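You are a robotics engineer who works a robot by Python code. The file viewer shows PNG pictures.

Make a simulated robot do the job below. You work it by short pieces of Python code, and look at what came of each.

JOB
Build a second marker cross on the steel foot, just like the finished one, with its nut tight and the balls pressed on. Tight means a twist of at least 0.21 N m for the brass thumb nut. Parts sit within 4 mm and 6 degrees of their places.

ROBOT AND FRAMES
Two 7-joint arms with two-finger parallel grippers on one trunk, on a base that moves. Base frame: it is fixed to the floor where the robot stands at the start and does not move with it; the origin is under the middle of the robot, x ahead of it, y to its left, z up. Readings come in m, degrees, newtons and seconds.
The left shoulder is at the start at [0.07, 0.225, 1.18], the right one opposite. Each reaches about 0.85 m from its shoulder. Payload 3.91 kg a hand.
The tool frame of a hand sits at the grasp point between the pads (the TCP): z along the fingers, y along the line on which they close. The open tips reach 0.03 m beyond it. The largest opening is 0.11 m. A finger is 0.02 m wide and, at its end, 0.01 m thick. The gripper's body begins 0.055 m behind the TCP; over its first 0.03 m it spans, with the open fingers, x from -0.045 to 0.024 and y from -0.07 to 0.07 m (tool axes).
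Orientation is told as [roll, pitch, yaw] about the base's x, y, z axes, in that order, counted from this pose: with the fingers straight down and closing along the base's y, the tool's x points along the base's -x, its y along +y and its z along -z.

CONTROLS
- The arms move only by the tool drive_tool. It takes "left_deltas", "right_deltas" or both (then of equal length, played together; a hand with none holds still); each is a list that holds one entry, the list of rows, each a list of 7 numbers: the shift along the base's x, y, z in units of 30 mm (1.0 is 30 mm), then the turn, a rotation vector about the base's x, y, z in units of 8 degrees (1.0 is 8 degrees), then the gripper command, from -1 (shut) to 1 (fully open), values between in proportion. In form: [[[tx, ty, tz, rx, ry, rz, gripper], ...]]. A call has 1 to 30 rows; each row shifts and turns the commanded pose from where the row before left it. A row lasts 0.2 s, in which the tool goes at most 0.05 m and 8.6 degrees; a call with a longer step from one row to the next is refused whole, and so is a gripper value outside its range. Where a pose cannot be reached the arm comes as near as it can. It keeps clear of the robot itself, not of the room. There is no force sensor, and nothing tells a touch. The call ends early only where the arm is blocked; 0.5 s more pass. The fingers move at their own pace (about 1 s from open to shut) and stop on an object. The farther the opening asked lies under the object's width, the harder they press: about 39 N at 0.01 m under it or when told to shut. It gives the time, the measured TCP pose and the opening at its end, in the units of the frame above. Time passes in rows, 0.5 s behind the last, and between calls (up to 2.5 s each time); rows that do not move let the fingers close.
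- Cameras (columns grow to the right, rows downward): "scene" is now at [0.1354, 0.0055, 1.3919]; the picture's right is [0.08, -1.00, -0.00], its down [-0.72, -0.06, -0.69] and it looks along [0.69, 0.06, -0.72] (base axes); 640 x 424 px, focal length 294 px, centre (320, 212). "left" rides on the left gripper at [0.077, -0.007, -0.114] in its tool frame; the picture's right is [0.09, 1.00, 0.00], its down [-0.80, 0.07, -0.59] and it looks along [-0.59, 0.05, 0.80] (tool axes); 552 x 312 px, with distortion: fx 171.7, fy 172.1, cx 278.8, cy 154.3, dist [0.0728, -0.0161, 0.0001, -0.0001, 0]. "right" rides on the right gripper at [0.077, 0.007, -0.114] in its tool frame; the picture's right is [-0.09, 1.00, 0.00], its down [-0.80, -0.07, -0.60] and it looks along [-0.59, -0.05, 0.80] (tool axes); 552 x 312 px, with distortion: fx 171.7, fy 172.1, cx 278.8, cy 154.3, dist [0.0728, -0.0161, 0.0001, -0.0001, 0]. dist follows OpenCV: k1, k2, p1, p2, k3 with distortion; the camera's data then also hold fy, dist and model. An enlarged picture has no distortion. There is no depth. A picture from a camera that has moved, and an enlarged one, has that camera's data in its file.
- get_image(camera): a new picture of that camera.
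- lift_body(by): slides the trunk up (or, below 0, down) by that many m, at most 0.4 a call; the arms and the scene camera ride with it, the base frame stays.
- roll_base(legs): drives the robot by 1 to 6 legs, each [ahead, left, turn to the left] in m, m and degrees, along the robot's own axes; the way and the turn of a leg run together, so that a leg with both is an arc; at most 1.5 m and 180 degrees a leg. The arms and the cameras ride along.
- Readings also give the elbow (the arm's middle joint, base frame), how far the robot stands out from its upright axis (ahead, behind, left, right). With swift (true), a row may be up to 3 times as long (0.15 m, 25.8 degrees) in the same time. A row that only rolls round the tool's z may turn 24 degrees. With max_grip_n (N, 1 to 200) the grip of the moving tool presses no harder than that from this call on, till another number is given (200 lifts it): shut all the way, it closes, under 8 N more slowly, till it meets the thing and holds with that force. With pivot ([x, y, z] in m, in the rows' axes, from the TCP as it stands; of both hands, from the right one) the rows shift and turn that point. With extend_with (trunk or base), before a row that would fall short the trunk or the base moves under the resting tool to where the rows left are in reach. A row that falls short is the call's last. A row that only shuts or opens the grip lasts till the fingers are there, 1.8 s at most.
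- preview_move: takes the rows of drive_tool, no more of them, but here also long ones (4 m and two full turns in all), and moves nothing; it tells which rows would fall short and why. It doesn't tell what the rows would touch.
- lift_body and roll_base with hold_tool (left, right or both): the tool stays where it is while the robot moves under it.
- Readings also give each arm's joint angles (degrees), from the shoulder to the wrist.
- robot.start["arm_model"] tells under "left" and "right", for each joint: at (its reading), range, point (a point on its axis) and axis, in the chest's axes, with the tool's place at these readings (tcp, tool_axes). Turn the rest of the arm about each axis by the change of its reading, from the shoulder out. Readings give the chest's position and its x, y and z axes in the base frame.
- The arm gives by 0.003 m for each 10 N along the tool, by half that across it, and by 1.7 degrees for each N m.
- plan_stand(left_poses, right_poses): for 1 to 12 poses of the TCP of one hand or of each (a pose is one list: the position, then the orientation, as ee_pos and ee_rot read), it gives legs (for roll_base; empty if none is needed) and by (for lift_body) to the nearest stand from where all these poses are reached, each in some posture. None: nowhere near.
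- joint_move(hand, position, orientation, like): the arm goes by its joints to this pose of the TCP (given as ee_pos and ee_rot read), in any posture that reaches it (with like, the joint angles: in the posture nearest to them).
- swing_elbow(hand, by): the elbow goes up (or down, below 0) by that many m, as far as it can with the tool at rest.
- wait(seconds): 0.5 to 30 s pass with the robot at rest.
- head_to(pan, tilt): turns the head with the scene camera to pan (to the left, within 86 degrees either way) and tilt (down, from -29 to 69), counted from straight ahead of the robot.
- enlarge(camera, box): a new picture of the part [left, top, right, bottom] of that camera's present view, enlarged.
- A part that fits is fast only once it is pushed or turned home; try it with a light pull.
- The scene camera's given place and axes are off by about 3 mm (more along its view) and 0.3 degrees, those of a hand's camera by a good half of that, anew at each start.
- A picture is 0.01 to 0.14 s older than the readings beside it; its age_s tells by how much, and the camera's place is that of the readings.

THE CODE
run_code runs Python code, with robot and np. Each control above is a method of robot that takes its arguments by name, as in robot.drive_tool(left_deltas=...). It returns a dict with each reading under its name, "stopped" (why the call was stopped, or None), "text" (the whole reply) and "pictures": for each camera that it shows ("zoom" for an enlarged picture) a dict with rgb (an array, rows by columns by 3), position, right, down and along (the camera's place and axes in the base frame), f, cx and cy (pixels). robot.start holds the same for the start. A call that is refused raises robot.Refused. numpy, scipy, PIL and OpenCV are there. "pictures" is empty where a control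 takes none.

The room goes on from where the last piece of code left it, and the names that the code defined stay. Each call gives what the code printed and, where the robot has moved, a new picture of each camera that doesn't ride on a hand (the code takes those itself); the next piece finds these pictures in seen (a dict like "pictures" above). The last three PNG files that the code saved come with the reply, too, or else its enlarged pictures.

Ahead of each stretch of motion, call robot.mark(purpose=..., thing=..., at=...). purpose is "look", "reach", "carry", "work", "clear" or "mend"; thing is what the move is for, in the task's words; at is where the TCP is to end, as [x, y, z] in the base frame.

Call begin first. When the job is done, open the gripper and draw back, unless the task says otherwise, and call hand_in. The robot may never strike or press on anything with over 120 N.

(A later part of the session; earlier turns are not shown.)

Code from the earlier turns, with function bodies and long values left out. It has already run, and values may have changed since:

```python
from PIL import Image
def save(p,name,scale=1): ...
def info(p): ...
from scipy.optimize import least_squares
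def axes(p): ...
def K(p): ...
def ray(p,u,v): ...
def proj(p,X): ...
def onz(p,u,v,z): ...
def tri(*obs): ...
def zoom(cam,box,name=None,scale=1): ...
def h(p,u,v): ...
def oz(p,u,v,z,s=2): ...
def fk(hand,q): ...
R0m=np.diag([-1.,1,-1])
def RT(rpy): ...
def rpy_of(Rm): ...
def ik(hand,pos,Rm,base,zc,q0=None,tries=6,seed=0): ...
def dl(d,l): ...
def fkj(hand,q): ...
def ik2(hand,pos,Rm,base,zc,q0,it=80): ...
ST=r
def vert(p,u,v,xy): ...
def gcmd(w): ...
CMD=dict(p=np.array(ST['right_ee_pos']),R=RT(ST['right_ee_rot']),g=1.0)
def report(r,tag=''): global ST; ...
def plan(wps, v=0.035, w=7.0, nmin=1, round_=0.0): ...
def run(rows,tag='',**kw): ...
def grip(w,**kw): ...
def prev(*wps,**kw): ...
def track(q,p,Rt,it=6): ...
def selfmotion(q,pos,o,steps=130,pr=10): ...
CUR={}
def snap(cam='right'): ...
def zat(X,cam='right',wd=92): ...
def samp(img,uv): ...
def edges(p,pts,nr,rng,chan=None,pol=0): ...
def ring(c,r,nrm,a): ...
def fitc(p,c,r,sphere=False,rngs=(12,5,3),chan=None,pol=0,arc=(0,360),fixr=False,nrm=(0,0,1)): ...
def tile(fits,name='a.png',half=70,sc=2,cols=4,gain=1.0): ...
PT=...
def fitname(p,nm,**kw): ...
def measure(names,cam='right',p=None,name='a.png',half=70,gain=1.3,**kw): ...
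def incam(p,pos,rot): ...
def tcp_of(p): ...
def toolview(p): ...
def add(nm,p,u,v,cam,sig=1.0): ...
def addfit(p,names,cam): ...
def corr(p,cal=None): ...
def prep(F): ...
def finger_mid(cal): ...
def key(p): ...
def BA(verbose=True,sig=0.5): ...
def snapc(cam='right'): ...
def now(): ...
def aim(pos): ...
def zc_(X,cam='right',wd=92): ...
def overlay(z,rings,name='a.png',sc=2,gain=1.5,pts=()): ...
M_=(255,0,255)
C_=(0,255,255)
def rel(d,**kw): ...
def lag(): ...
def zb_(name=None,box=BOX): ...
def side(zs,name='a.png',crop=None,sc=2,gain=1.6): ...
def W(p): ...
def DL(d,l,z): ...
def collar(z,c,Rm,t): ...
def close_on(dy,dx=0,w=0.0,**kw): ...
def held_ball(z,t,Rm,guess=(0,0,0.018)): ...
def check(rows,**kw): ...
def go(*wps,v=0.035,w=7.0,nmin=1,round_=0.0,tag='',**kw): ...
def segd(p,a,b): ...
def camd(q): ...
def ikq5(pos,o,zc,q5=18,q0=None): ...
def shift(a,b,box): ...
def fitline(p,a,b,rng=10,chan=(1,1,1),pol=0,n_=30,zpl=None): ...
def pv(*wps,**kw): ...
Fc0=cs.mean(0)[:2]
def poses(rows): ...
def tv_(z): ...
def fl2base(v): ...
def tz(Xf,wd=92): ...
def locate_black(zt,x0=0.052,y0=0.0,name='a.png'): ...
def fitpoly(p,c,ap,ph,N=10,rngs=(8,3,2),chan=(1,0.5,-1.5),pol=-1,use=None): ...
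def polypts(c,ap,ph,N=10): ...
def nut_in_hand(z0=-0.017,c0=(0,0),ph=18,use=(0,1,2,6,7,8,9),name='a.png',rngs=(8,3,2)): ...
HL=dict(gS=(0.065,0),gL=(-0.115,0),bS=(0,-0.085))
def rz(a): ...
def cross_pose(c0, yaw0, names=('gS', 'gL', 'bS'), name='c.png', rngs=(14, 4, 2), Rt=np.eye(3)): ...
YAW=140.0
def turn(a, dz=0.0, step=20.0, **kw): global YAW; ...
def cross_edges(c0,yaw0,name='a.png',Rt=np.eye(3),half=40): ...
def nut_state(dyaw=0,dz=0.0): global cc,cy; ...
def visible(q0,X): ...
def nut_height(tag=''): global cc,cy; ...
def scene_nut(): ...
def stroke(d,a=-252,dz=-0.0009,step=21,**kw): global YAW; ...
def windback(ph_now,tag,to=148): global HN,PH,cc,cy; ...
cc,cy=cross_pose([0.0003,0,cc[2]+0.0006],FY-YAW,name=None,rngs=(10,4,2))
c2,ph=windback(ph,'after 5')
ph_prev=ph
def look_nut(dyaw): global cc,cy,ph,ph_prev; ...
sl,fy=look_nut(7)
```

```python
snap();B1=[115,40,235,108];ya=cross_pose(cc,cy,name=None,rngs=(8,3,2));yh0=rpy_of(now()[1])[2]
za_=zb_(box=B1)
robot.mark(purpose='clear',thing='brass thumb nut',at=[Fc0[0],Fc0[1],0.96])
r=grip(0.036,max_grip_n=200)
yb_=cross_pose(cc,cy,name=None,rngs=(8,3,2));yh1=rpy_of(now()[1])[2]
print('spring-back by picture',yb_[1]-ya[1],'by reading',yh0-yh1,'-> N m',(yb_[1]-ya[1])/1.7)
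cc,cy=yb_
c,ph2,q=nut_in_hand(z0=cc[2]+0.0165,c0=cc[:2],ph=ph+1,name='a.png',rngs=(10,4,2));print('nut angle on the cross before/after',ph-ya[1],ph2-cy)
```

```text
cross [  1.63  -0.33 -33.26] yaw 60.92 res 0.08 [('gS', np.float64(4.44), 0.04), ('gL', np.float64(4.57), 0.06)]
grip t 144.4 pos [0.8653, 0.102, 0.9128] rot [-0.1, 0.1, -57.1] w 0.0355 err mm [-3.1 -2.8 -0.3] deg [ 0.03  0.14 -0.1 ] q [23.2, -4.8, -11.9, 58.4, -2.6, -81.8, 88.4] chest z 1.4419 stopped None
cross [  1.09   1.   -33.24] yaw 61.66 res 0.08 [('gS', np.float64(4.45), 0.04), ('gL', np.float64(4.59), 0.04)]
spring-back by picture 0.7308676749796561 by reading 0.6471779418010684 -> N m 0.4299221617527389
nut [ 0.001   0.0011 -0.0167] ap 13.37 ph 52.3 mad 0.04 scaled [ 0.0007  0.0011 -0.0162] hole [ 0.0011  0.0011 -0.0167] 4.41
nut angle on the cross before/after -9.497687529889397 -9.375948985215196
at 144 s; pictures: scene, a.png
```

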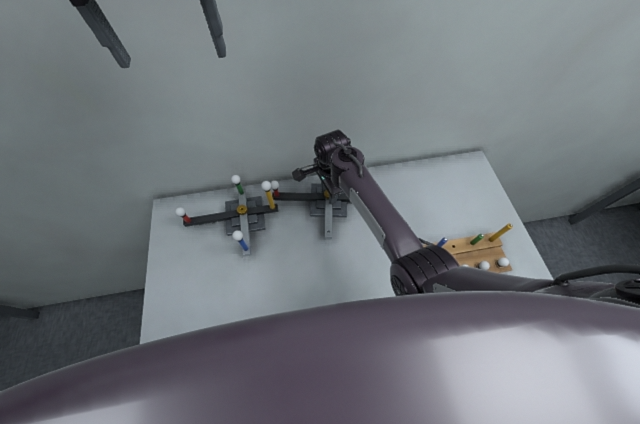

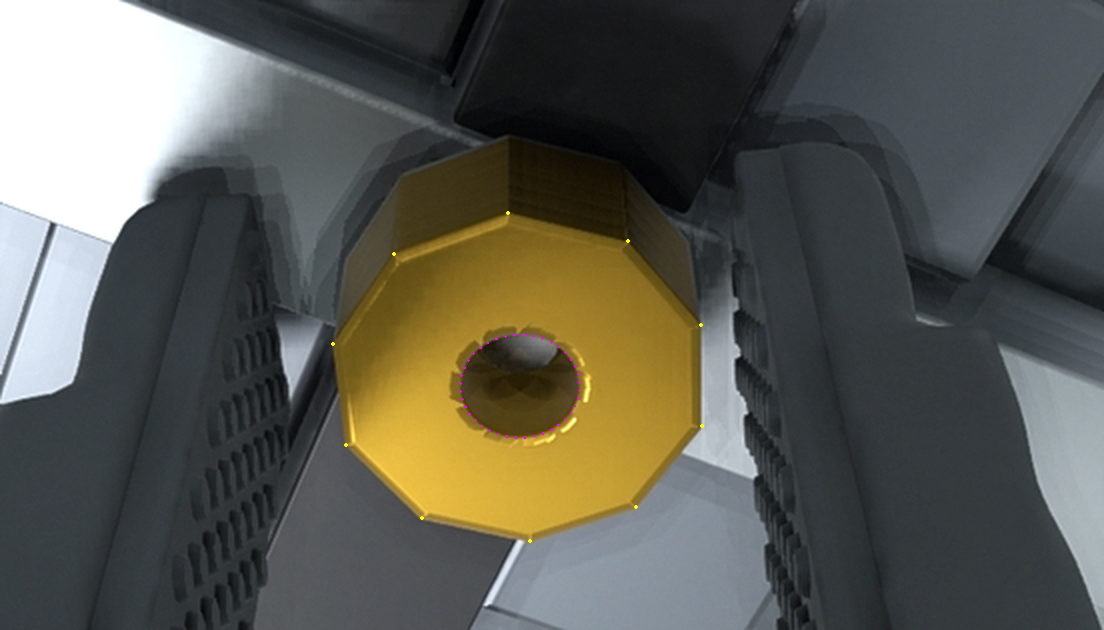

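```python
OFF=np.array([-0.001,0.0015,0.0005])
RG_=RT([0,-20,16.2]);cross_pt=np.r_[PT['green'][:2],0.906];tg=cross_pt-RG_@[0,0,0.017];print(tg)
robot.mark(purpose='reach',thing='green post',at=tg.tolist())
wps=[(CMD['p']+[0,0,0.03],),(W([0.80,-0.10,0.985]),RT([0,-16,0])),(W(tg+[0,0.02,0.068]),RG_,0.034),(W(tg+[0,0,0.035]),)]
pv(*wps,v=0.045,w=8,round_=0.5)
for p,Rr in poses(plan(wps,0.045,8,1,0.5)): print(p.round(3),(p+Rr@[0,0,0.03]).round(3))
```

```text
[ 0.7608 -0.3087  0.922 ]
15 every row is in reach
[0.867 0.105 0.932] [0.867 0.105 0.902]
[0.861 0.088 0.947] [0.862 0.087 0.917]
[0.852 0.06  0.953] [0.854 0.06  0.923]
[0.843 0.033 0.958] [0.846 0.032 0.928]
[0.835 0.006 0.964] [0.839 0.005 0.934]
[ 0.826 -0.021  0.969] [ 0.831 -0.022  0.94 ]
[ 0.817 -0.049  0.975] [ 0.823 -0.049  0.945]
[ 0.808 -0.076  0.98 ] [ 0.815 -0.076  0.951]
[ 0.799 -0.107  0.985] [ 0.807 -0.106  0.956]
[ 0.79  -0.148  0.986] [ 0.799 -0.147  0.958]
[ 0.781 -0.191  0.987] [ 0.79  -0.19   0.959]
[ 0.772 -0.234  0.989] [ 0.782 -0.232  0.96 ]
[ 0.764 -0.276  0.988] [ 0.773 -0.273  0.96 ]
[ 0.761 -0.3    0.971] [ 0.771 -0.297  0.943]
[ 0.761 -0.309  0.957] [ 0.771 -0.306  0.929]
at 144 s; pictures: scene
```

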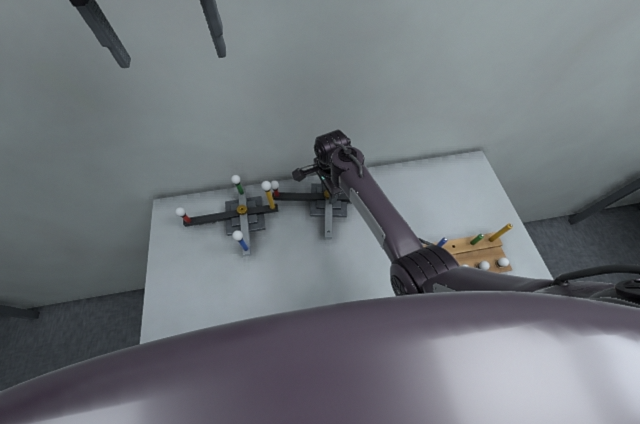

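```python
def rv(Xrel,wd=92):
    t=tcp_of(CUR['right'])[0];z=zc_(t+np.array(Xrel,float),wd=wd);z['position']=np.array(z['position'])-t;return z
wps[0]=(CMD['p']+[0,0,0.055],)
r=go(*wps,v=0.042,w=8,round_=0.5)
t,Rm=now();print(t,rpy_of(Rm))
def see_top(P,rngs=(22,5,2),name='a.png',**kw):
    t,Rm=now();z=rv(P-t);F=fitc(z,P-t,0.0068,rngs=rngs,**kw);F=fitc(z,F['c'],0.0068,rngs=(4,2),**kw)
    print('top rel',F['c'],'r',round(F['r']*1000,2),'mad',round(F['mad'],2),'in tool',Rm.T@F['c']);overlay(z,[(F['c'],F['r'],M_)],gain=1.2,name=name);return F['c']
gt=see_top(PT['green'])
save(CUR['right'],'b.png',2)
```

```text
t 148.0 pos [0.7572, -0.3132, 0.9576] rot [0.0, -19.9, 15.9] w 0.0344 err mm [-4.6 -3.   1.1] deg [-0.03  0.1  -0.3 ] q [3.0, -4.9, 69.3, 95.3, -69.8, -74.8, 0.3] chest z 1.4418 stopped None
[ 0.7571 -0.3119  0.9591] [ -0.1114 -19.9438  15.9885]
top rel [ 0.0092  0.0049 -0.0422] r 6.95 mad 0.04 in tool [0.0048 0.0023 0.0432]
at 148 s; pictures: scene, a.png, b.png
```

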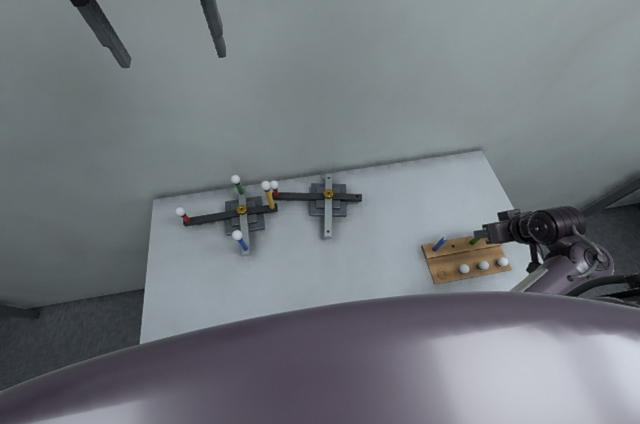

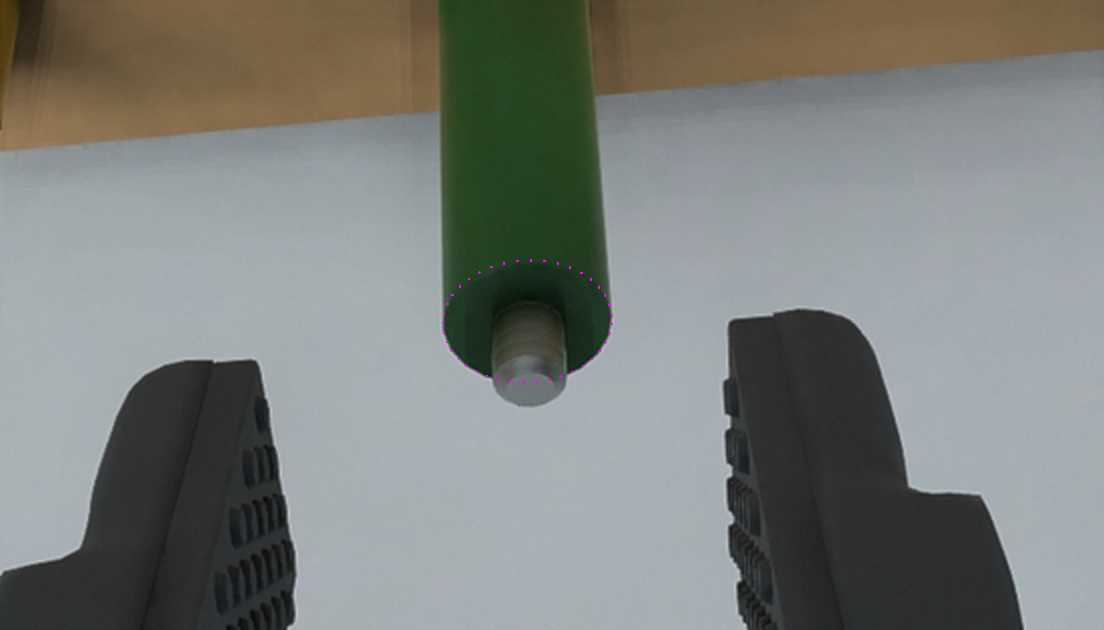

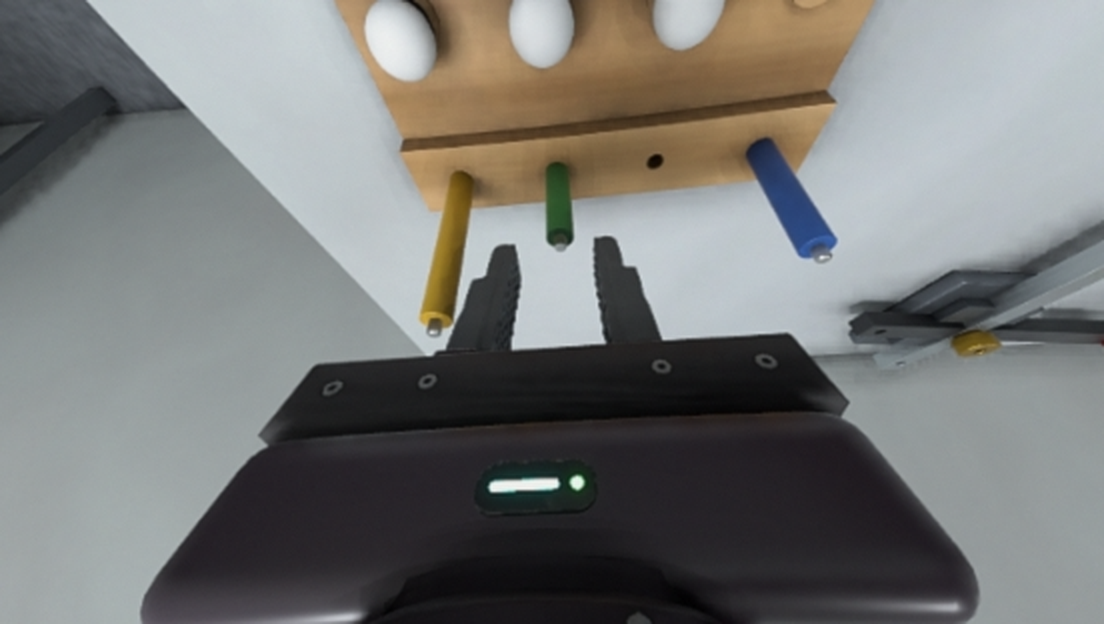

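```python
want=RG_@[0,0,0.017]+[0,0,0.011]
r=rel(gt-want,v=0.015)
def see_rel(Xrel,rngs=(14,5,2),name='a.png',r0=0.0068,**kw):
    t,Rm=now();z=rv(Xrel);F=fitc(z,Xrel,r0,rngs=rngs,**kw);F=fitc(z,F['c'],r0,rngs=(3,2),**kw)
    print('rel',F['c'],'r',round(F['r']*1000,2),'mad',round(F['mad'],2),'in tool',Rm.T@F['c']);overlay(z,[(F['c'],F['r'],M_)],gain=1.6,name=name);return F['c']
gt=see_rel(want,name='b.png')
t,Rm=now();dy=(Rm.T@gt)[1]+0.0002
print(dy,t,t+gt)
if abs(dy)<0.0025:
    r=close_on(dy);gt=see_rel(gt-Rm@[0,dy,0])
```

```text
t 149.9 pos [0.7637, -0.3078, 0.9196] rot [0.0, -19.9, 15.9] w 0.0344 err mm [-1.7 -0.9  0.4] deg [-0.03  0.1  -0.3 ] q [-4.0, -2.2, 59.7, 90.5, -55.7, -66.0, -4.5] chest z 1.4418 stopped None
rel [ 0.0055  0.0008 -0.005 ] r 7.03 mad 0.04 in tool [-0.0035 -0.0007  0.0066]
-0.0004942170600069206 [ 0.762  -0.3089  0.9199] [ 0.7675 -0.308   0.9149]
close t 150.9 pos [0.7639, -0.3074, 0.9194] rot [0.0, -19.9, 15.9] w 0.0129 err mm [-1.6 -0.   0.2] deg [-0.03  0.1  -0.3 ] q [-4.0, -2.1, 59.6, 90.4, -55.7, -66.1, -4.4] chest z 1.4418 stopped None
rel [ 0.0058  0.0012 -0.005 ] r 6.82 mad 0.09 in tool [-0.0038 -0.0005  0.0067]
at 151 s; pictures: scene, b.png, a.png
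```

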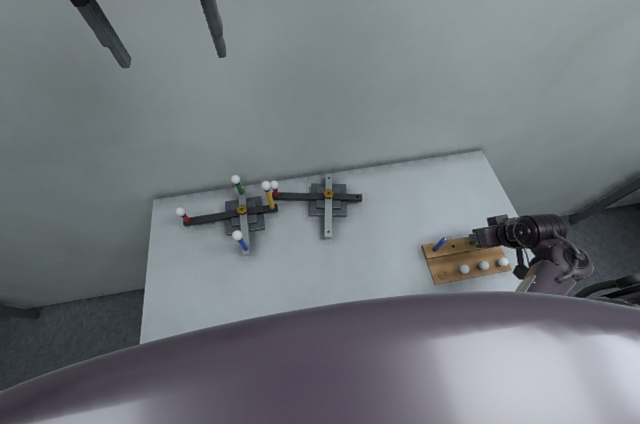

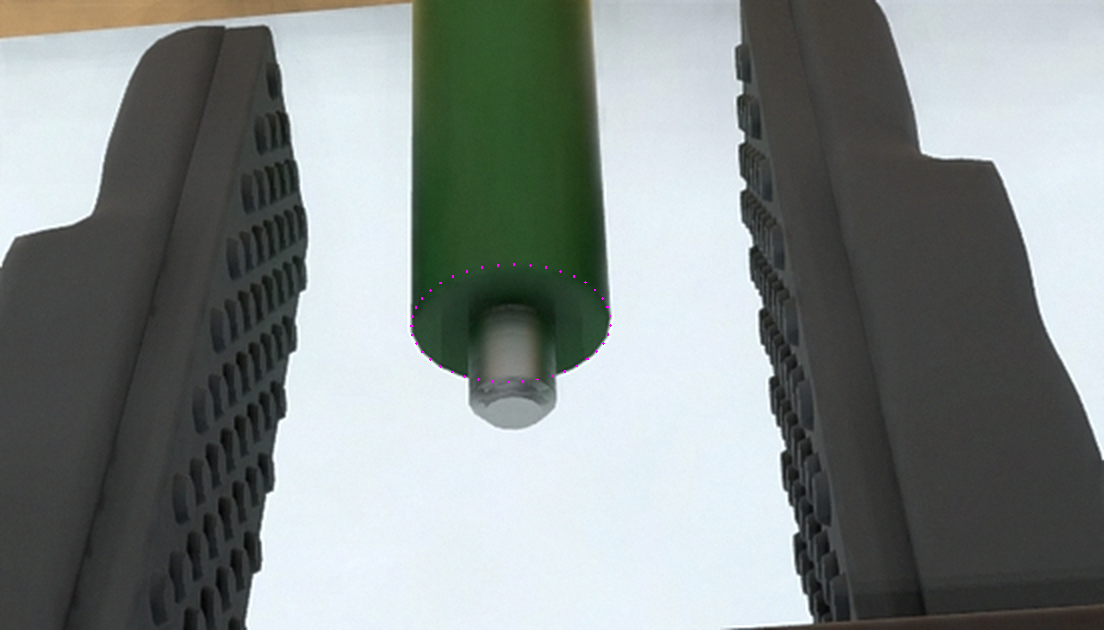

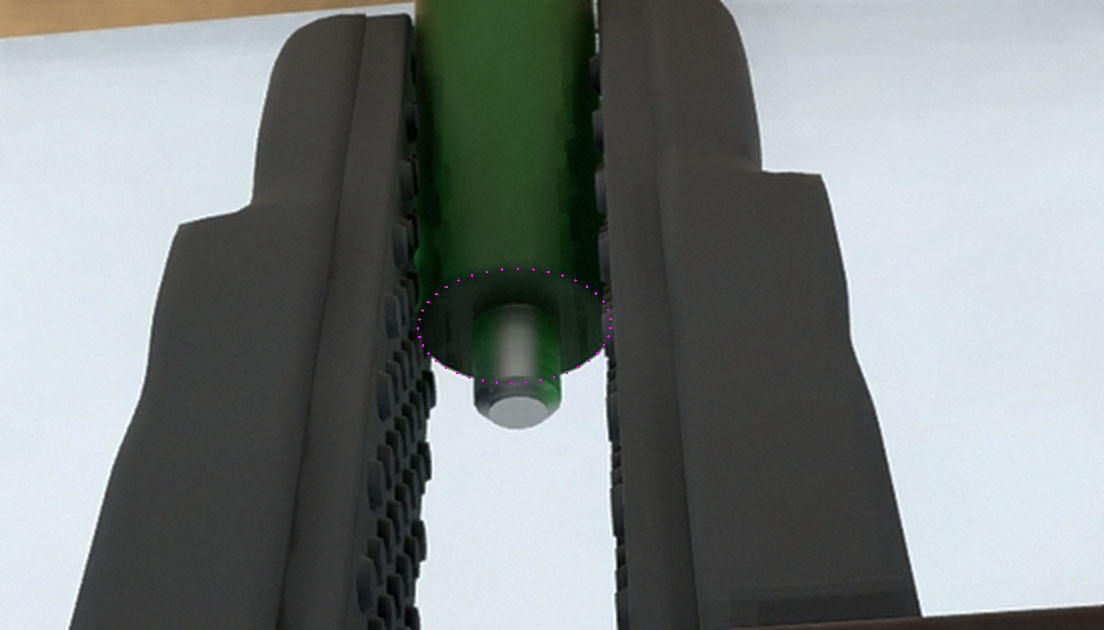

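```python
def localize(pts,name='a.png',t0=None):
    # pts: name -> (position, kind); gives the TCP's place in the frame of these points
    t,Rm=now();tt=t if t0 is None else np.array(t0);Fs=[]
    q0=corr(dict(CUR['right'],cam='right'))
    for nm,(P,kind) in pts.items():
        X=np.array(P)-tt;u_,v_=proj(q0,t+X)
        if not(15<u_<537 and 8<v_<175-(u_-278)*0.055): print(nm,'out of view');continue
        z=rv(X)
        if kind=='ball': F=fitc(z,X,0.0125,sphere=True,chan=(-.5,0,1.5),pol=-1,rngs=(18,5,2))
        elif kind=='top': F=fitc(z,X,0.0069,rngs=(16,5,2))
        else: F=fitc(z,X,0.0045,chan=(1,1,1),pol=1,rngs=(16,5,2))
        F['P']=np.array(P);F['nm']=nm;Fs.append(F)
    def f(x):
        out=[]
        for F in Fs:
            o,d=ray(F['p'],*F['uv']);e=F['P']-x/1000-o;out+=list((e-d*(e@d))*1000)
        return np.array(out)
    s=least_squares(f,tt*1000,loss='soft_l1',f_scale=0.3)
    print('tcp',s.x.round(2),[(F['nm'],round(F['r']*1000,2),round(F['mad'],2),round(float(e),2)) for F,e in zip(Fs,np.linalg.norm(s.fun.reshape(-1,3),axis=1))])
    tile(Fs,name,half=110,sc=1,cols=6,gain=1.2);return s.x/1000
RACK={'blue':(PT['blue'],'top'),'yellow':(PT['yellow'],'top'),'redhole':(np.r_[PT['red'][:2],0.866],'hole'),'ball1':(PT['ball1'],'ball'),'ball2':(PT['ball2'],'ball'),'ball3':(PT['ball3'],'ball')}
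tl=localize(RACK,t0=PT['green']-gt)
print('green top rel by map',PT['green']-tl)
zt_g=(PT['green']-tl)[2]
gt=see_rel(np.r_[gt[:2],zt_g],name='b.png')
z=rv(gt-[0,0,0.04]);Fb=fitc(z,gt-[0,0,0.051],0.007,chan=(-1,1,0),pol=-1,rngs=(10,3,2),arc=(125,265),fixr=True);print('bottom',Fb['c'],Fb['mad'])
overlay(z,[(Fb['c'],0.007,M_)],gain=1.3,name='c.png')
```

```text
yellow out of view
tcp [ 762.95 -306.9   920.29] [('blue', np.float64(7.04), 0.05, 0.12), ('redhole', np.float64(4.64), 0.02, 0.48), ('ball1', np.float64(12.68), 0.03, 0.15), ('ball2', np.float64(12.67), 0.03, 0.11), ('ball3', np.float64(12.61), 0.02, 0.03)]
green top rel by map [ 0.0034 -0.0002 -0.0034]
rel [ 0.0036  0.0007 -0.0034] r 6.73 mad 0.11 in tool [-0.0023 -0.0004  0.0044]
bottom [ 0.0032  0.0006 -0.0544] 0.04620572708500115
at 151 s; pictures: a.png, b.png, c.png
```

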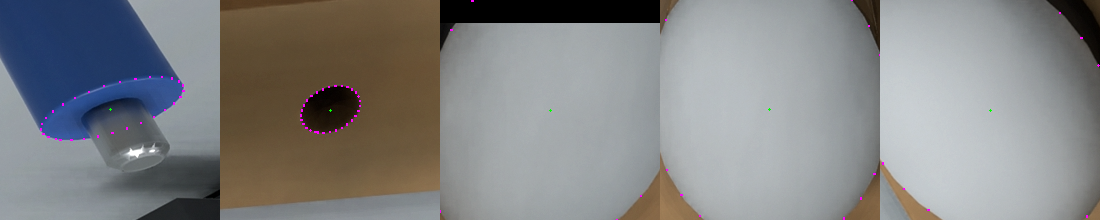

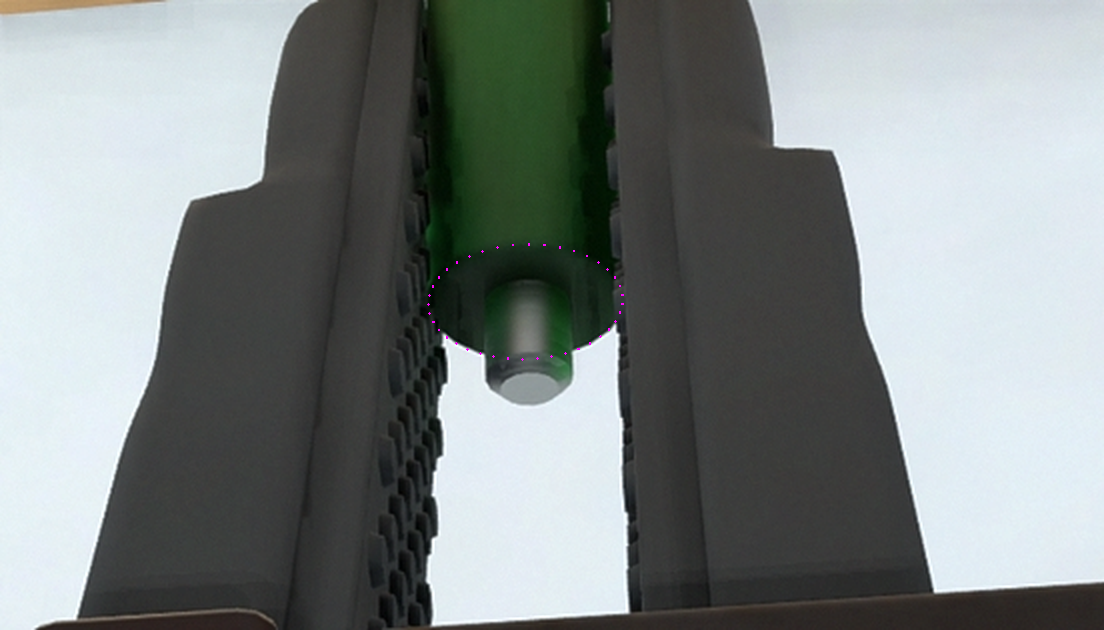

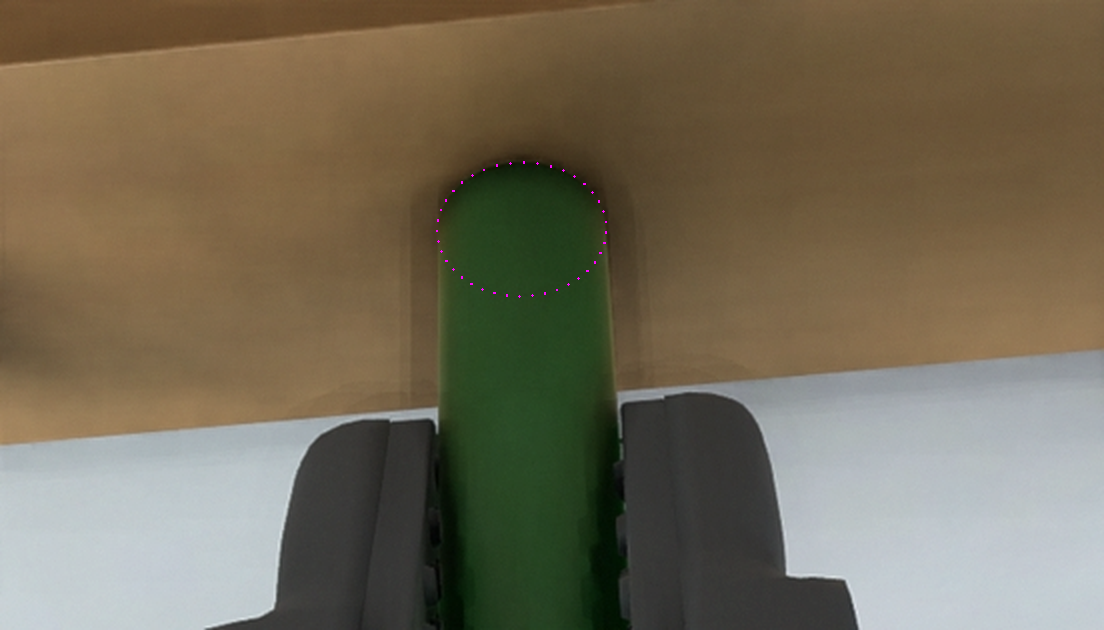

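```python
t,Rm=now();TOP_T=Rm.T@gt;BOT_T=Rm.T@Fb['c']
snap('scene');Fs=[]
for nm in HL:
    P=np.r_[Fc0,0.8815]+rz(4.6)@np.r_[HL[nm],0];z=zc_(P,'scene');F=fitc(z,P,0.0045,chan=(1,1,1),pol=1,rngs=(8,3,2));PT[nm]=F['c'];Fs.append(F);print(nm,F['c'],F['r'],F['mad'])
tile(Fs,half=30,sc=4,name='c.png')
u=PT['gS']-PT['gL'];print('centre',PT['gL']+u*115/180,np.degrees(np.arctan2(u[1],u[0])),np.linalg.norm(u))
tg=PT['gS']-Fb['c'];print(tg)
robot.mark(purpose='carry',thing='green post',at=tg.tolist())
wps=[(CMD['p']+[0,0,0.04],),(W([0.82,-0.24,0.972]),),(W([0.93,0.02,0.975]),),(W(tg+[0,0,0.027]),)]
r=go(*wps,v=0.04,round_=0.5)
t,Rm=now();print(t,rpy_of(Rm));save(CUR['right'],'b.png',2)
overlay(rv(PT['gS']-t+[0,0,0.012]),[],gain=1.3)
```

```text
gS [0.9318 0.11   0.8815] 0.004303541955916373 0.1247844577147954
gL [0.7519 0.0955 0.8815] 0.00442854789177242 0.0071280201848931135
bS [0.8741 0.0199 0.8815] 0.004277577461151123 0.023886456299079928
centre [0.8668 0.1048 0.8815] 4.619945321072268 0.1804716602124746
[0.9286 0.1094 0.9359]
 t 154.7 pos [0.9275, 0.1065, 0.9635] rot [0.0, -19.9, 15.9] w 0.0129 err mm [-2.1 -1.4  1.1] deg [-0.03  0.1  -0.3 ] q [22.2, 2.0, -17.5, 68.2, -7.5, -69.4, 24.3] chest z 1.4428 stopped None
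[0.9269 0.107  0.9632] [ -0.1808 -19.8073  16.0144]
at 155 s; pictures: scene, c.png, b.png, a.png
```

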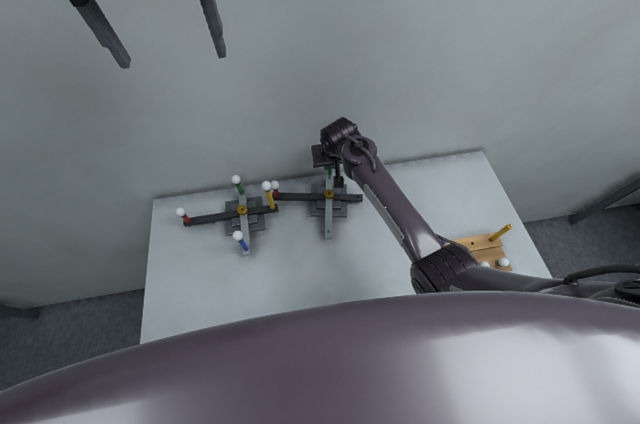

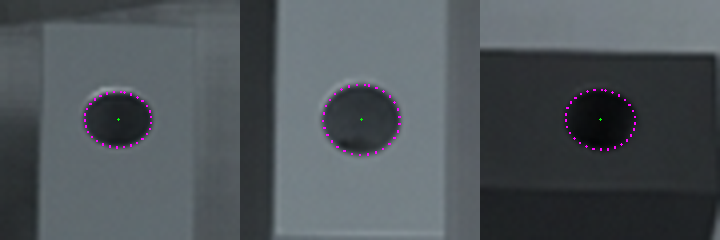

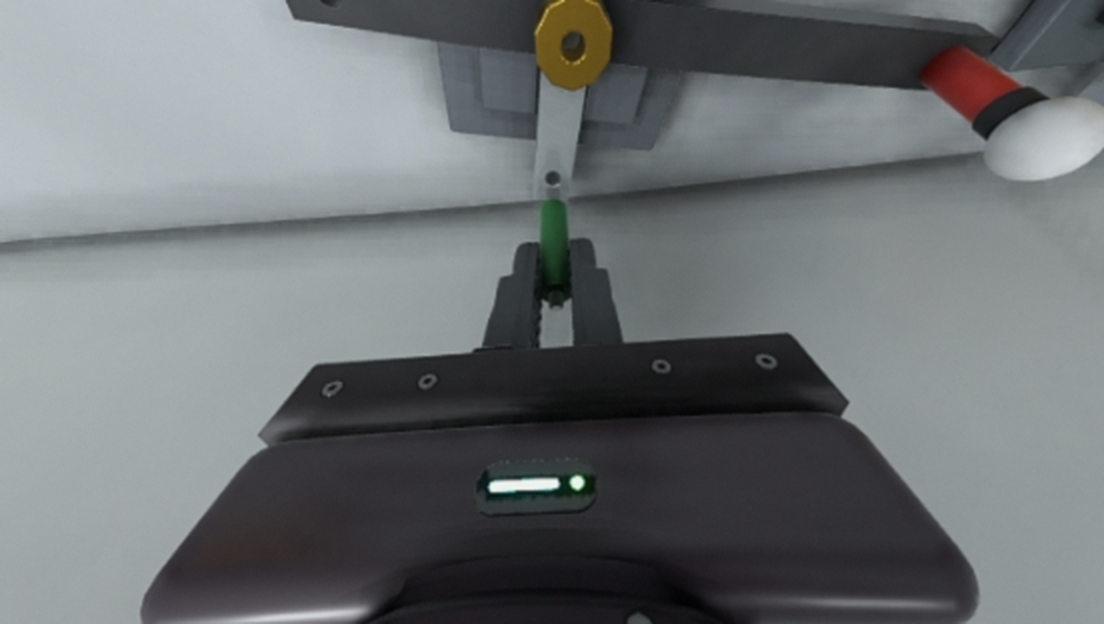

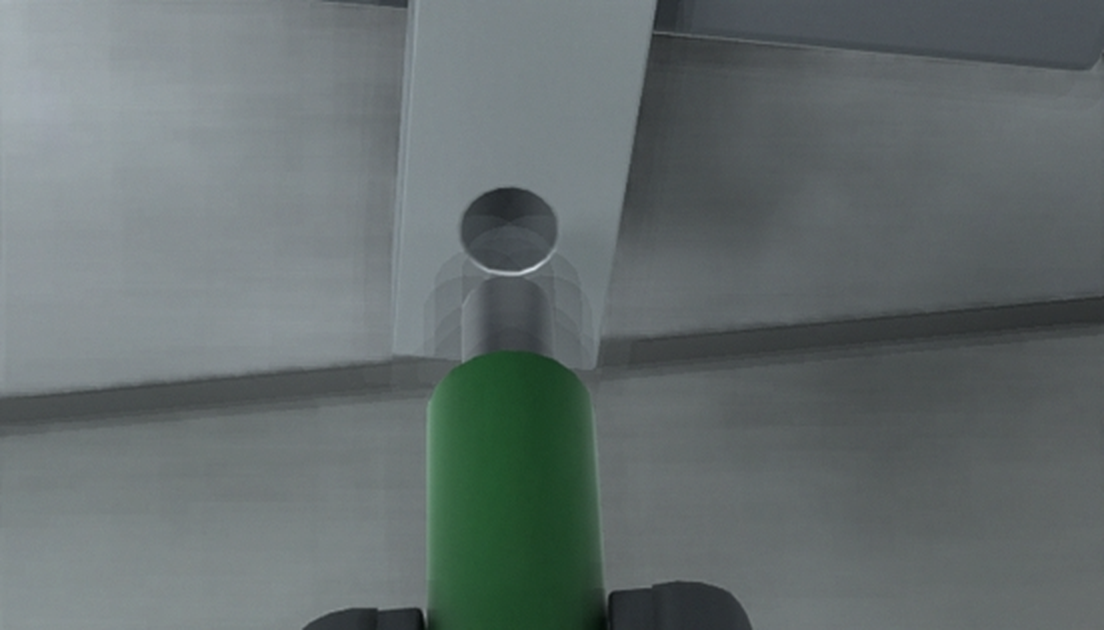

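```python
CEN=PT['gL']+u*115/180
def cross_rel(name='c.png'):
    t,Rm=now();Rt=(Rm@R0m).T;c,y=cross_edges(Rt@(CEN-t),4.6,Rt=Rt,name=name);return Rt.T@c,y
def post_bottom(z,Rm,chan,L):
    g=Rm@BOT_T;F=fitc(z,g,0.007,chan=chan,pol=-1,rngs=(6,3,2),arc=(YAW+110,YAW+250),fixr=True);return F
YAW=16.2
cr,y_=cross_rel();hole_m=cr+rz(y_)@np.r_[HL['gS'],0];print('hole by cross',hole_m)
t,Rm=now();z=rv(hole_m+[0,0,0.012])
Fh=fitc(z,hole_m,0.0046,chan=(1,1,1),pol=1,rngs=(8,3,2));print('hole',Fh['c'],Fh['r'],Fh['mad'])
Fb=post_bottom(z,Rm,(-1,1,0),0.051);print('bottom',Fb['c'],Fb['mad'],'expected',Rm@BOT_T)
overlay(z,[(Fh['c'],Fh['r'],M_),(Fb['c'],0.007,M_),(Fb['c']-[0,0,0.013],0.004,C_)],gain=1.5)
snap('scene');zsc=zc_(PT['gS']+[0,0,0.015],'scene')
im=Image.fromarray(np.clip(zsc['rgb']*1.6,0,255).astype(np.uint8)).crop((240,140,400,280)).resize((960,840),Image.LANCZOS);im.save('b.png')
```

```text
cross [-82.61  12.97 -56.82] yaw 4.75 n 175 mad px 0.26
hole by cross [ 0.0051  0.0015 -0.0815]
hole [ 0.0045  0.0014 -0.0815] 0.00439764934094384 0.007703825355190208
bottom [ 0.0032  0.0007 -0.0544] 0.043780440427440226 expected [ 0.0032  0.0006 -0.0544]
at 155 s; pictures: c.png, a.png, b.png
```

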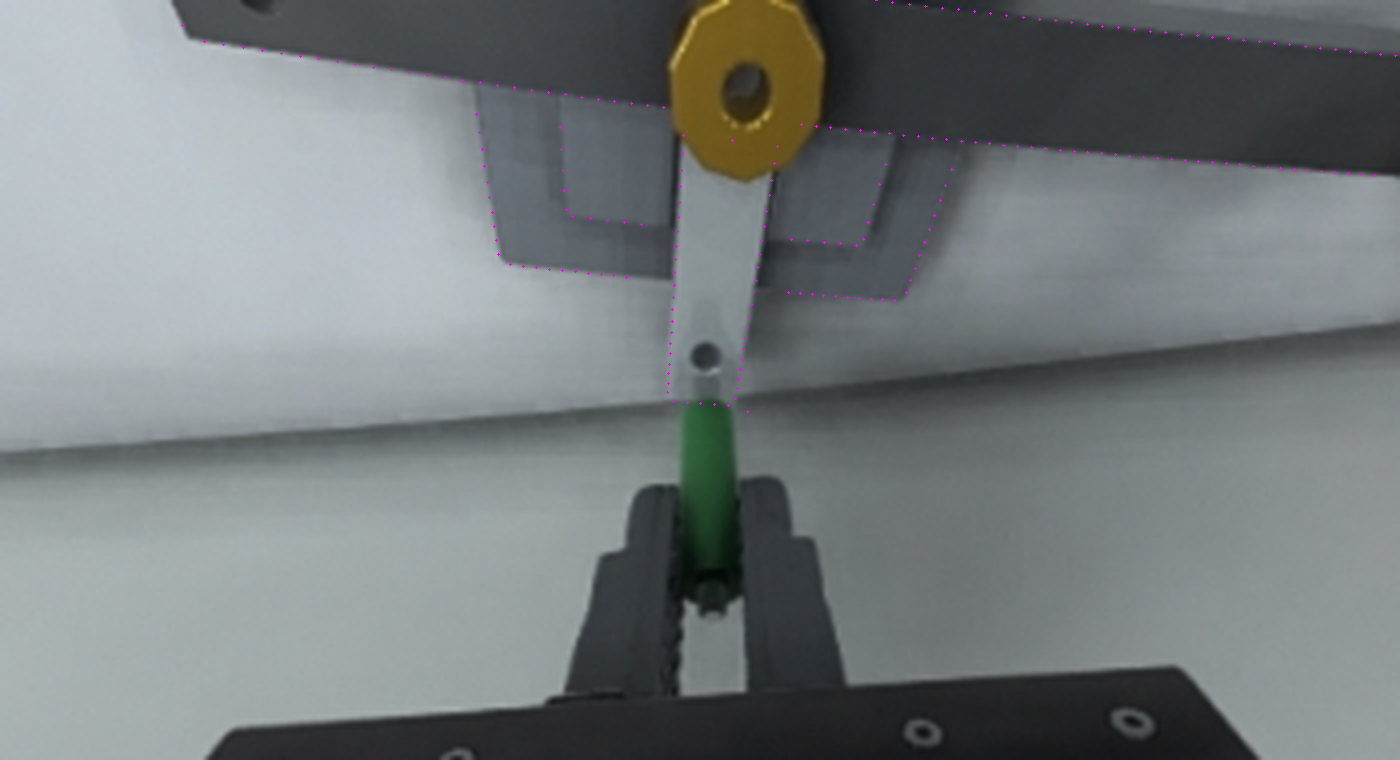

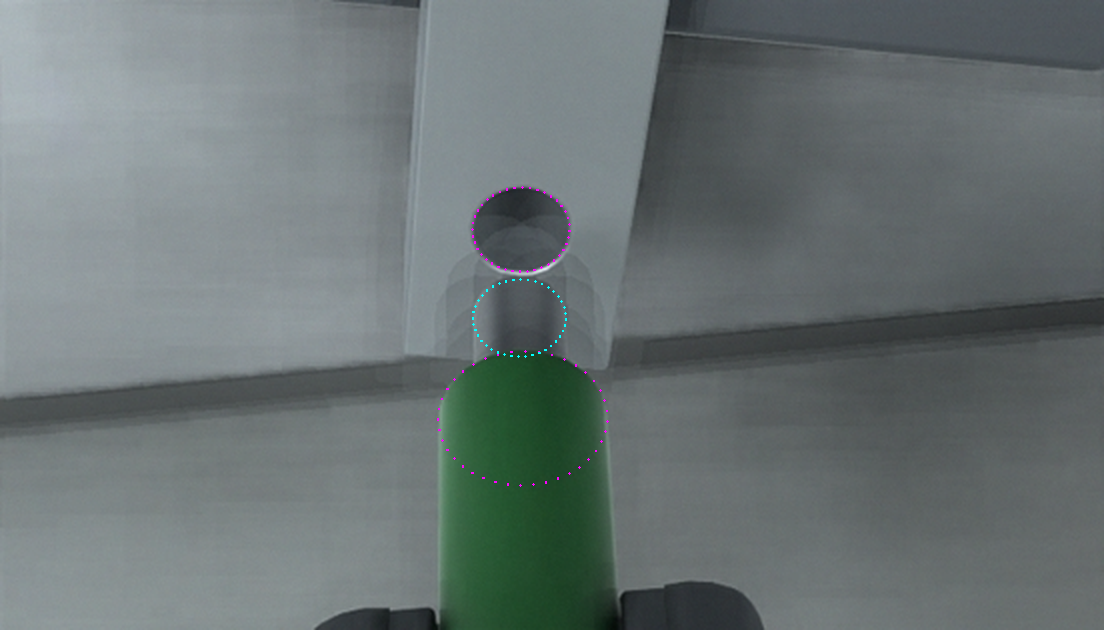

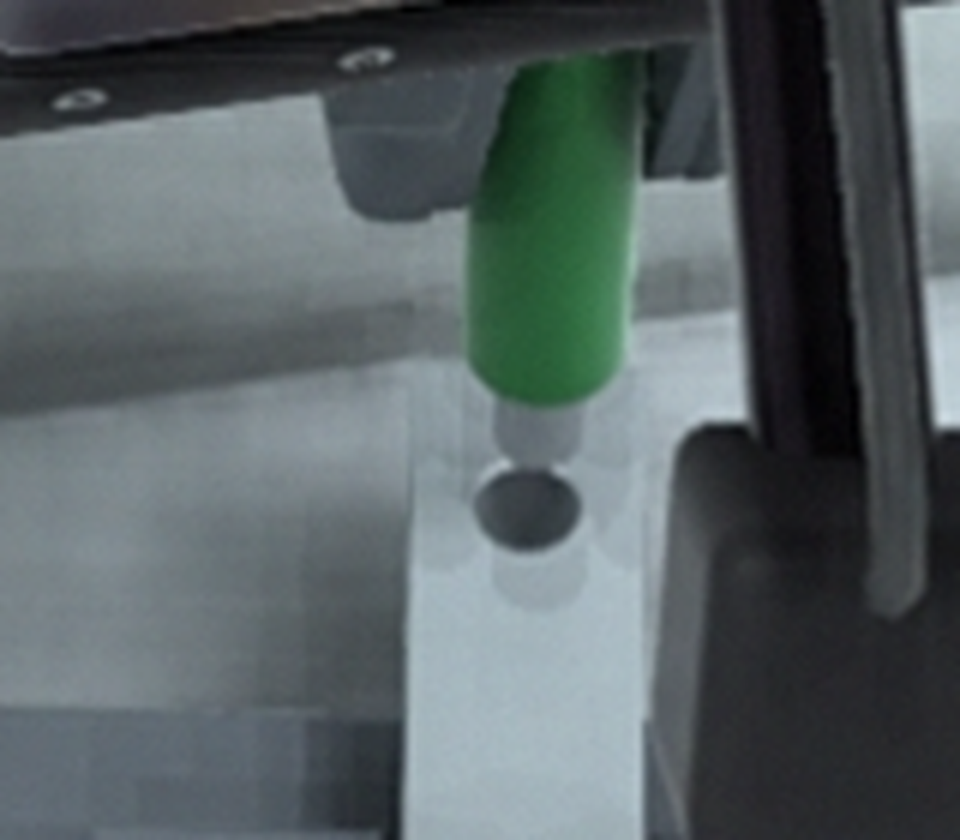

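```python
r=rel([0.0016,0.0008,-0.010],v=0.006)
def hole_vs_post(zrel,chan,name='a.png',arc=None):
    t,Rm=now();g=Rm@BOT_T;z=rv(np.r_[g[:2],zrel+0.008])
    Fh=fitc(z,np.r_[g[:2],zrel],0.0045,chan=(1,1,1),pol=1,rngs=(8,3,2),arc=arc or (YAW+80,YAW+280),fixr=True)
    Fb=post_bottom(z,Rm,chan,0)
    overlay(z,[(Fh['c'],Fh['r'],M_),(Fb['c'],0.007,M_),(Fb['c']-[0,0,0.013],0.004,C_)],gain=1.6,name=name)
    d=Fh['c']-Fb['c'];print('hole minus post mm',(d*1000).round(2),round(Fh['mad'],2),round(Fb['mad'],2),'post moved',((Fb['c']-g)*1000).round(2));return d
cr,y_=cross_rel(name=None);print(cr)
d=hole_vs_post((cr[2]-0.0715)/2,(-1,1,0))
```

```text
t 155.6 pos [0.9306, 0.1091, 0.9524] rot [0.0, -19.8, 15.9] w 0.0129 err mm [-0.6  0.4  0. ] deg [-0.06  0.19 -0.3 ] q [23.0, 1.9, -18.0, 65.4, -7.0, -67.4, 24.3] chest z 1.4428 stopped None
cross [-81.5   12.64 -46.25] yaw 4.66 n 156 mad px 0.23
[-0.0621 -0.0046 -0.0712]
hole minus post mm [ -0.77  -0.3  -16.95] 0.04 0.04 post moved [0.03 0.12 0.  ]
at 156 s; pictures: scene, a.png
```

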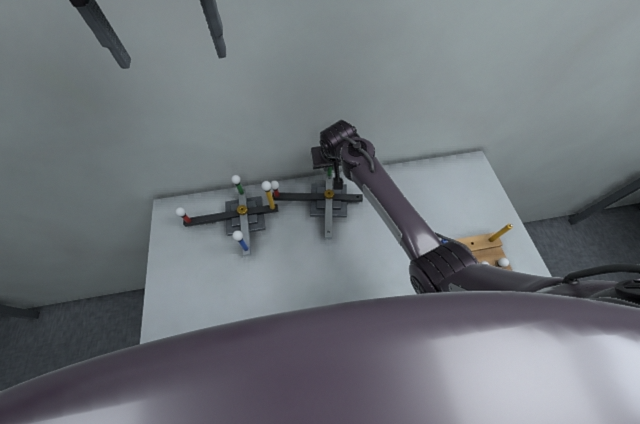

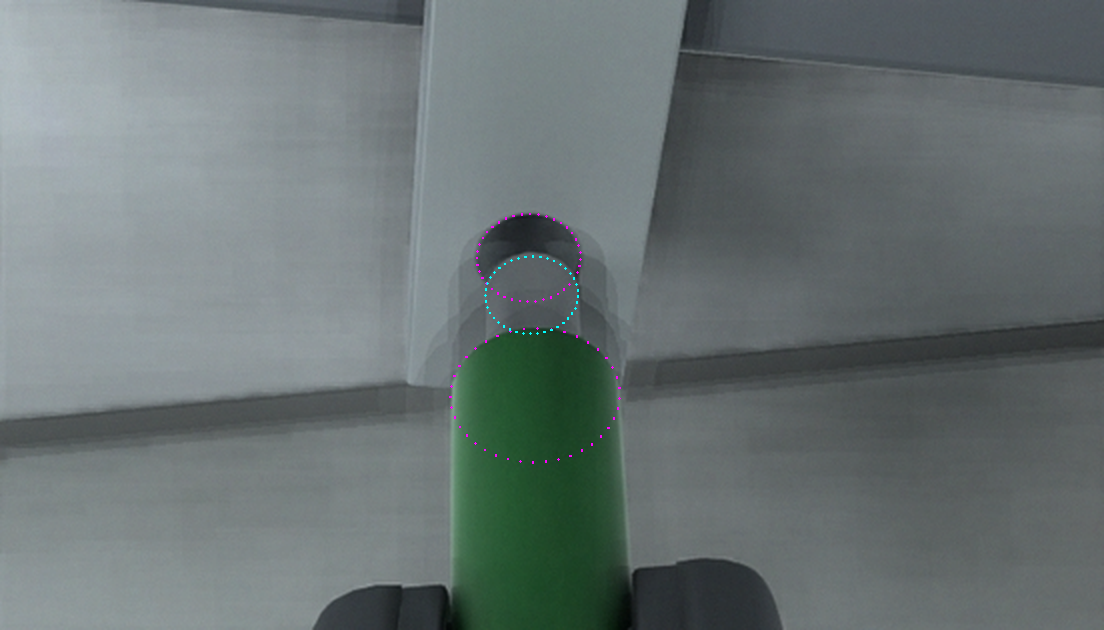

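```python
robot.mark(purpose='work',thing='green post',at=tg.tolist())
def insert(d,chan,first=0.008,extra=0.0012):
    l0=(lag()[2]+(ST['right_ee_pos'][2]-CMD['p'][2])*1000)/2;dd=np.r_[d[:2],0];depth=-d[2]
    go((CMD['p']+dd+[0,0,-0.0015],),(CMD['p']+dd+[0,0,-first],),v=0.004)
    l1=(lag()[2]+(ST['right_ee_pos'][2]-CMD['p'][2])*1000)/2;print('lag',l0,l1)
    t,Rm=now();z=rv(Rm@BOT_T);Fb=post_bottom(z,Rm,chan,0);mv=(Fb['c']-Rm@BOT_T)*1000;print('post moved',mv.round(2));overlay(z,[],gain=1.6,name='b.png')
    if l1-l0<2.2 and np.linalg.norm(mv)<1.0:
        rel([0,0,-(depth-first+extra)],v=0.004);l2=(lag()[2]+(ST['right_ee_pos'][2]-CMD['p'][2])*1000)/2;print('lag at seat',l2)
        t,Rm=now();z=rv(Rm@BOT_T);Fb=post_bottom(z,Rm,chan,0);print('post moved',((Fb['c']-Rm@BOT_T)*1000).round(2));overlay(z,[],gain=1.6,name='a.png');return True
    return False
ok=insert(np.array([-0.0005,-0.0002,d[2]]),(-1,1,0))
cr,y_=cross_rel(name=None);print('bar top rel',cr[2],'post shoulder rel',(now()[1]@BOT_T)[2])
```

```text
t 156.8 pos [0.9283, 0.1074, 0.944] rot [0.0, -19.9, 15.9] w 0.0129 err mm [-2.4 -1.1 -0.4] deg [-0.03  0.1  -0.3 ] q [22.9, 1.9, -18.3, 64.3, -6.7, -66.1, 24.3] chest z 1.4428 stopped None
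lag 0.16244205454796212 -0.13836350930973573
post moved [0.01 0.11 0.  ]
 t 157.9 pos [0.9294, 0.1072, 0.9367] rot [0.1, -19.9, 15.9] w 0.0129 err mm [-1.3 -1.3  2.5] deg [ 0.06  0.12 -0.27] q [23.4, 1.8, -18.4, 62.2, -6.6, -64.6, 24.2] chest z 1.4429 stopped None
lag at seat 2.026868548342109
post moved [0.11 0.16 0.  ]
cross [-75.34  13.21 -31.32] yaw 4.68 n 158 mad px 0.18
bar top rel -0.05515553458409053 post shoulder rel -0.05437769070755239
at 158 s; pictures: scene, b.png, a.png
```

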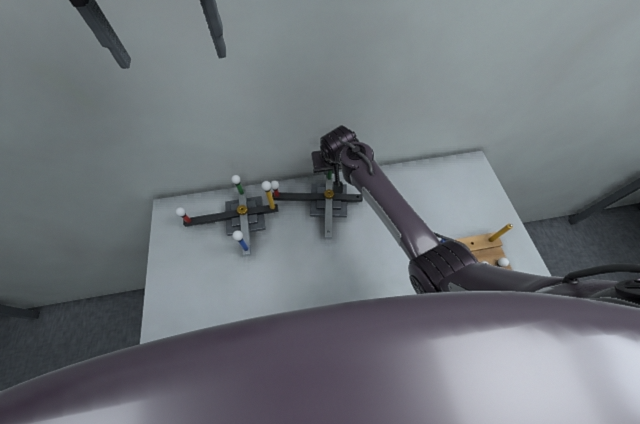

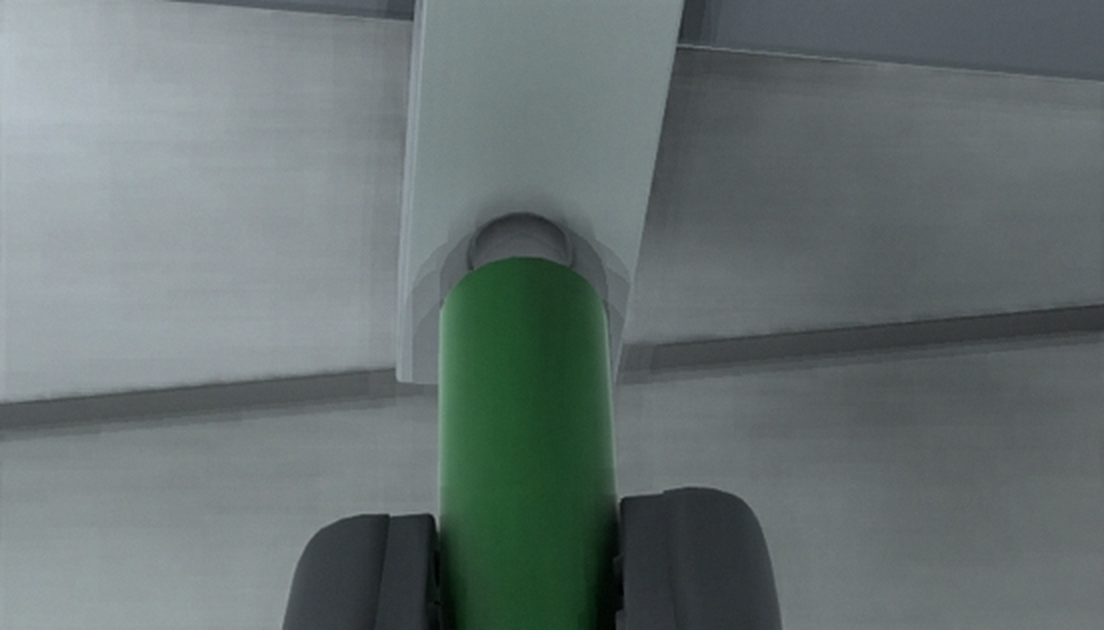

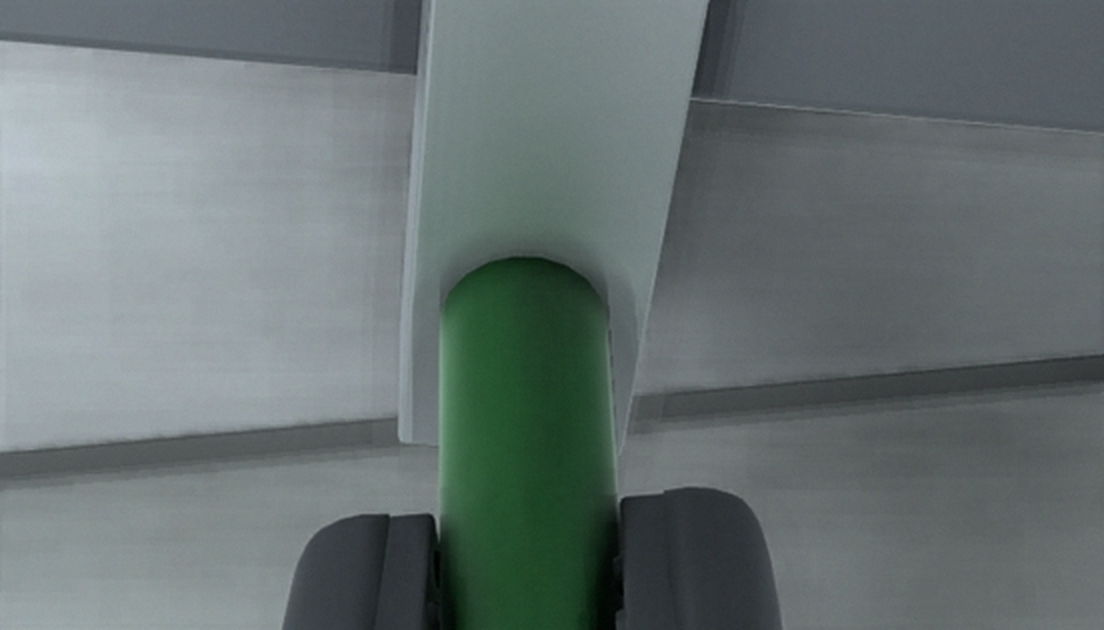

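```python
def release(up=0.0015,w=0.04): return run([[0,0,up/0.03,0,0,0,CMD['g']],[0,0,0,0,0,0,gcmd(w)]],'release')
robot.mark(purpose='clear',thing='green post',at=[0.91,0.10,0.98])
r=release()
gt=see_rel(now()[1]@TOP_T,name='b.png',rngs=(6,3,2))
b=PT['ball1'];tg=b-RG_@[0,0,0.018]
robot.mark(purpose='reach',thing='ball for the green post',at=tg.tolist())
wps=[(CMD['p']+[-0.014,-0.004,0.045],),(W(DL(0.60,-0.33,0.955)),),(W(tg+[0,0,0.045]),),(W(tg+[0.001,0,0.002]),)]
r=go(*wps,v=0.04,round_=0.5)
def see_ball(g,name='a.png',chan=(-.5,0,1.5),rngs=(30,8,3)):
    t,Rm=now();z=rv(g);F=fitc(z,g,0.0125,sphere=True,chan=chan,pol=-1,rngs=rngs,fixr=True);F=fitc(z,F['c'],0.0125,sphere=True,chan=chan,pol=-1,rngs=(4,2))
    o=np.array(z['position']);c2=o+(F['c']-o)*0.0125/F['r']
    print('ball rel',F['c'],'r',round(F['r']*1000,2),'mad',round(F['mad'],2),'scaled',c2,'in tool',Rm.T@c2);overlay(z,[(F['c'],F['r'],M_,o-F['c'])],gain=1.2,name=name);return c2
t,Rm=now();cb=see_ball(b-t);print(b-t)
```

```text
release t 159.0 pos [0.9296, 0.1055, 0.9363] rot [0.0, -19.9, 15.9] w 0.0395 err mm [-1.1 -3.   0.6] deg [-0.03  0.1  -0.3 ] q [23.3, 1.9, -18.5, 62.3, -6.5, -64.6, 24.1] chest z 1.4428 stopped None
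rel [ 0.0035  0.0016 -0.0034] r 6.89 mad 0.04 in tool [-0.0024  0.0006  0.0045]
 t 163.3 pos [0.6793, -0.2765, 0.8925] rot [0.0, -19.9, 15.9] w 0.0395 err mm [-2.4 -0.   0.7] deg [-0.03  0.1  -0.3 ] q [-30.7, 4.0, 40.4, 99.8, -50.3, -45.9, 14.8] chest z 1.4426 stopped None
ball rel [ 0.0061  0.0007 -0.0195] r 12.51 mad 0.03 scaled [ 0.0061  0.0007 -0.0195] in tool [ 0.001  -0.001   0.0204]
[ 0.0059  0.0014 -0.0197]
at 163 s; pictures: scene, b.png, a.png
```

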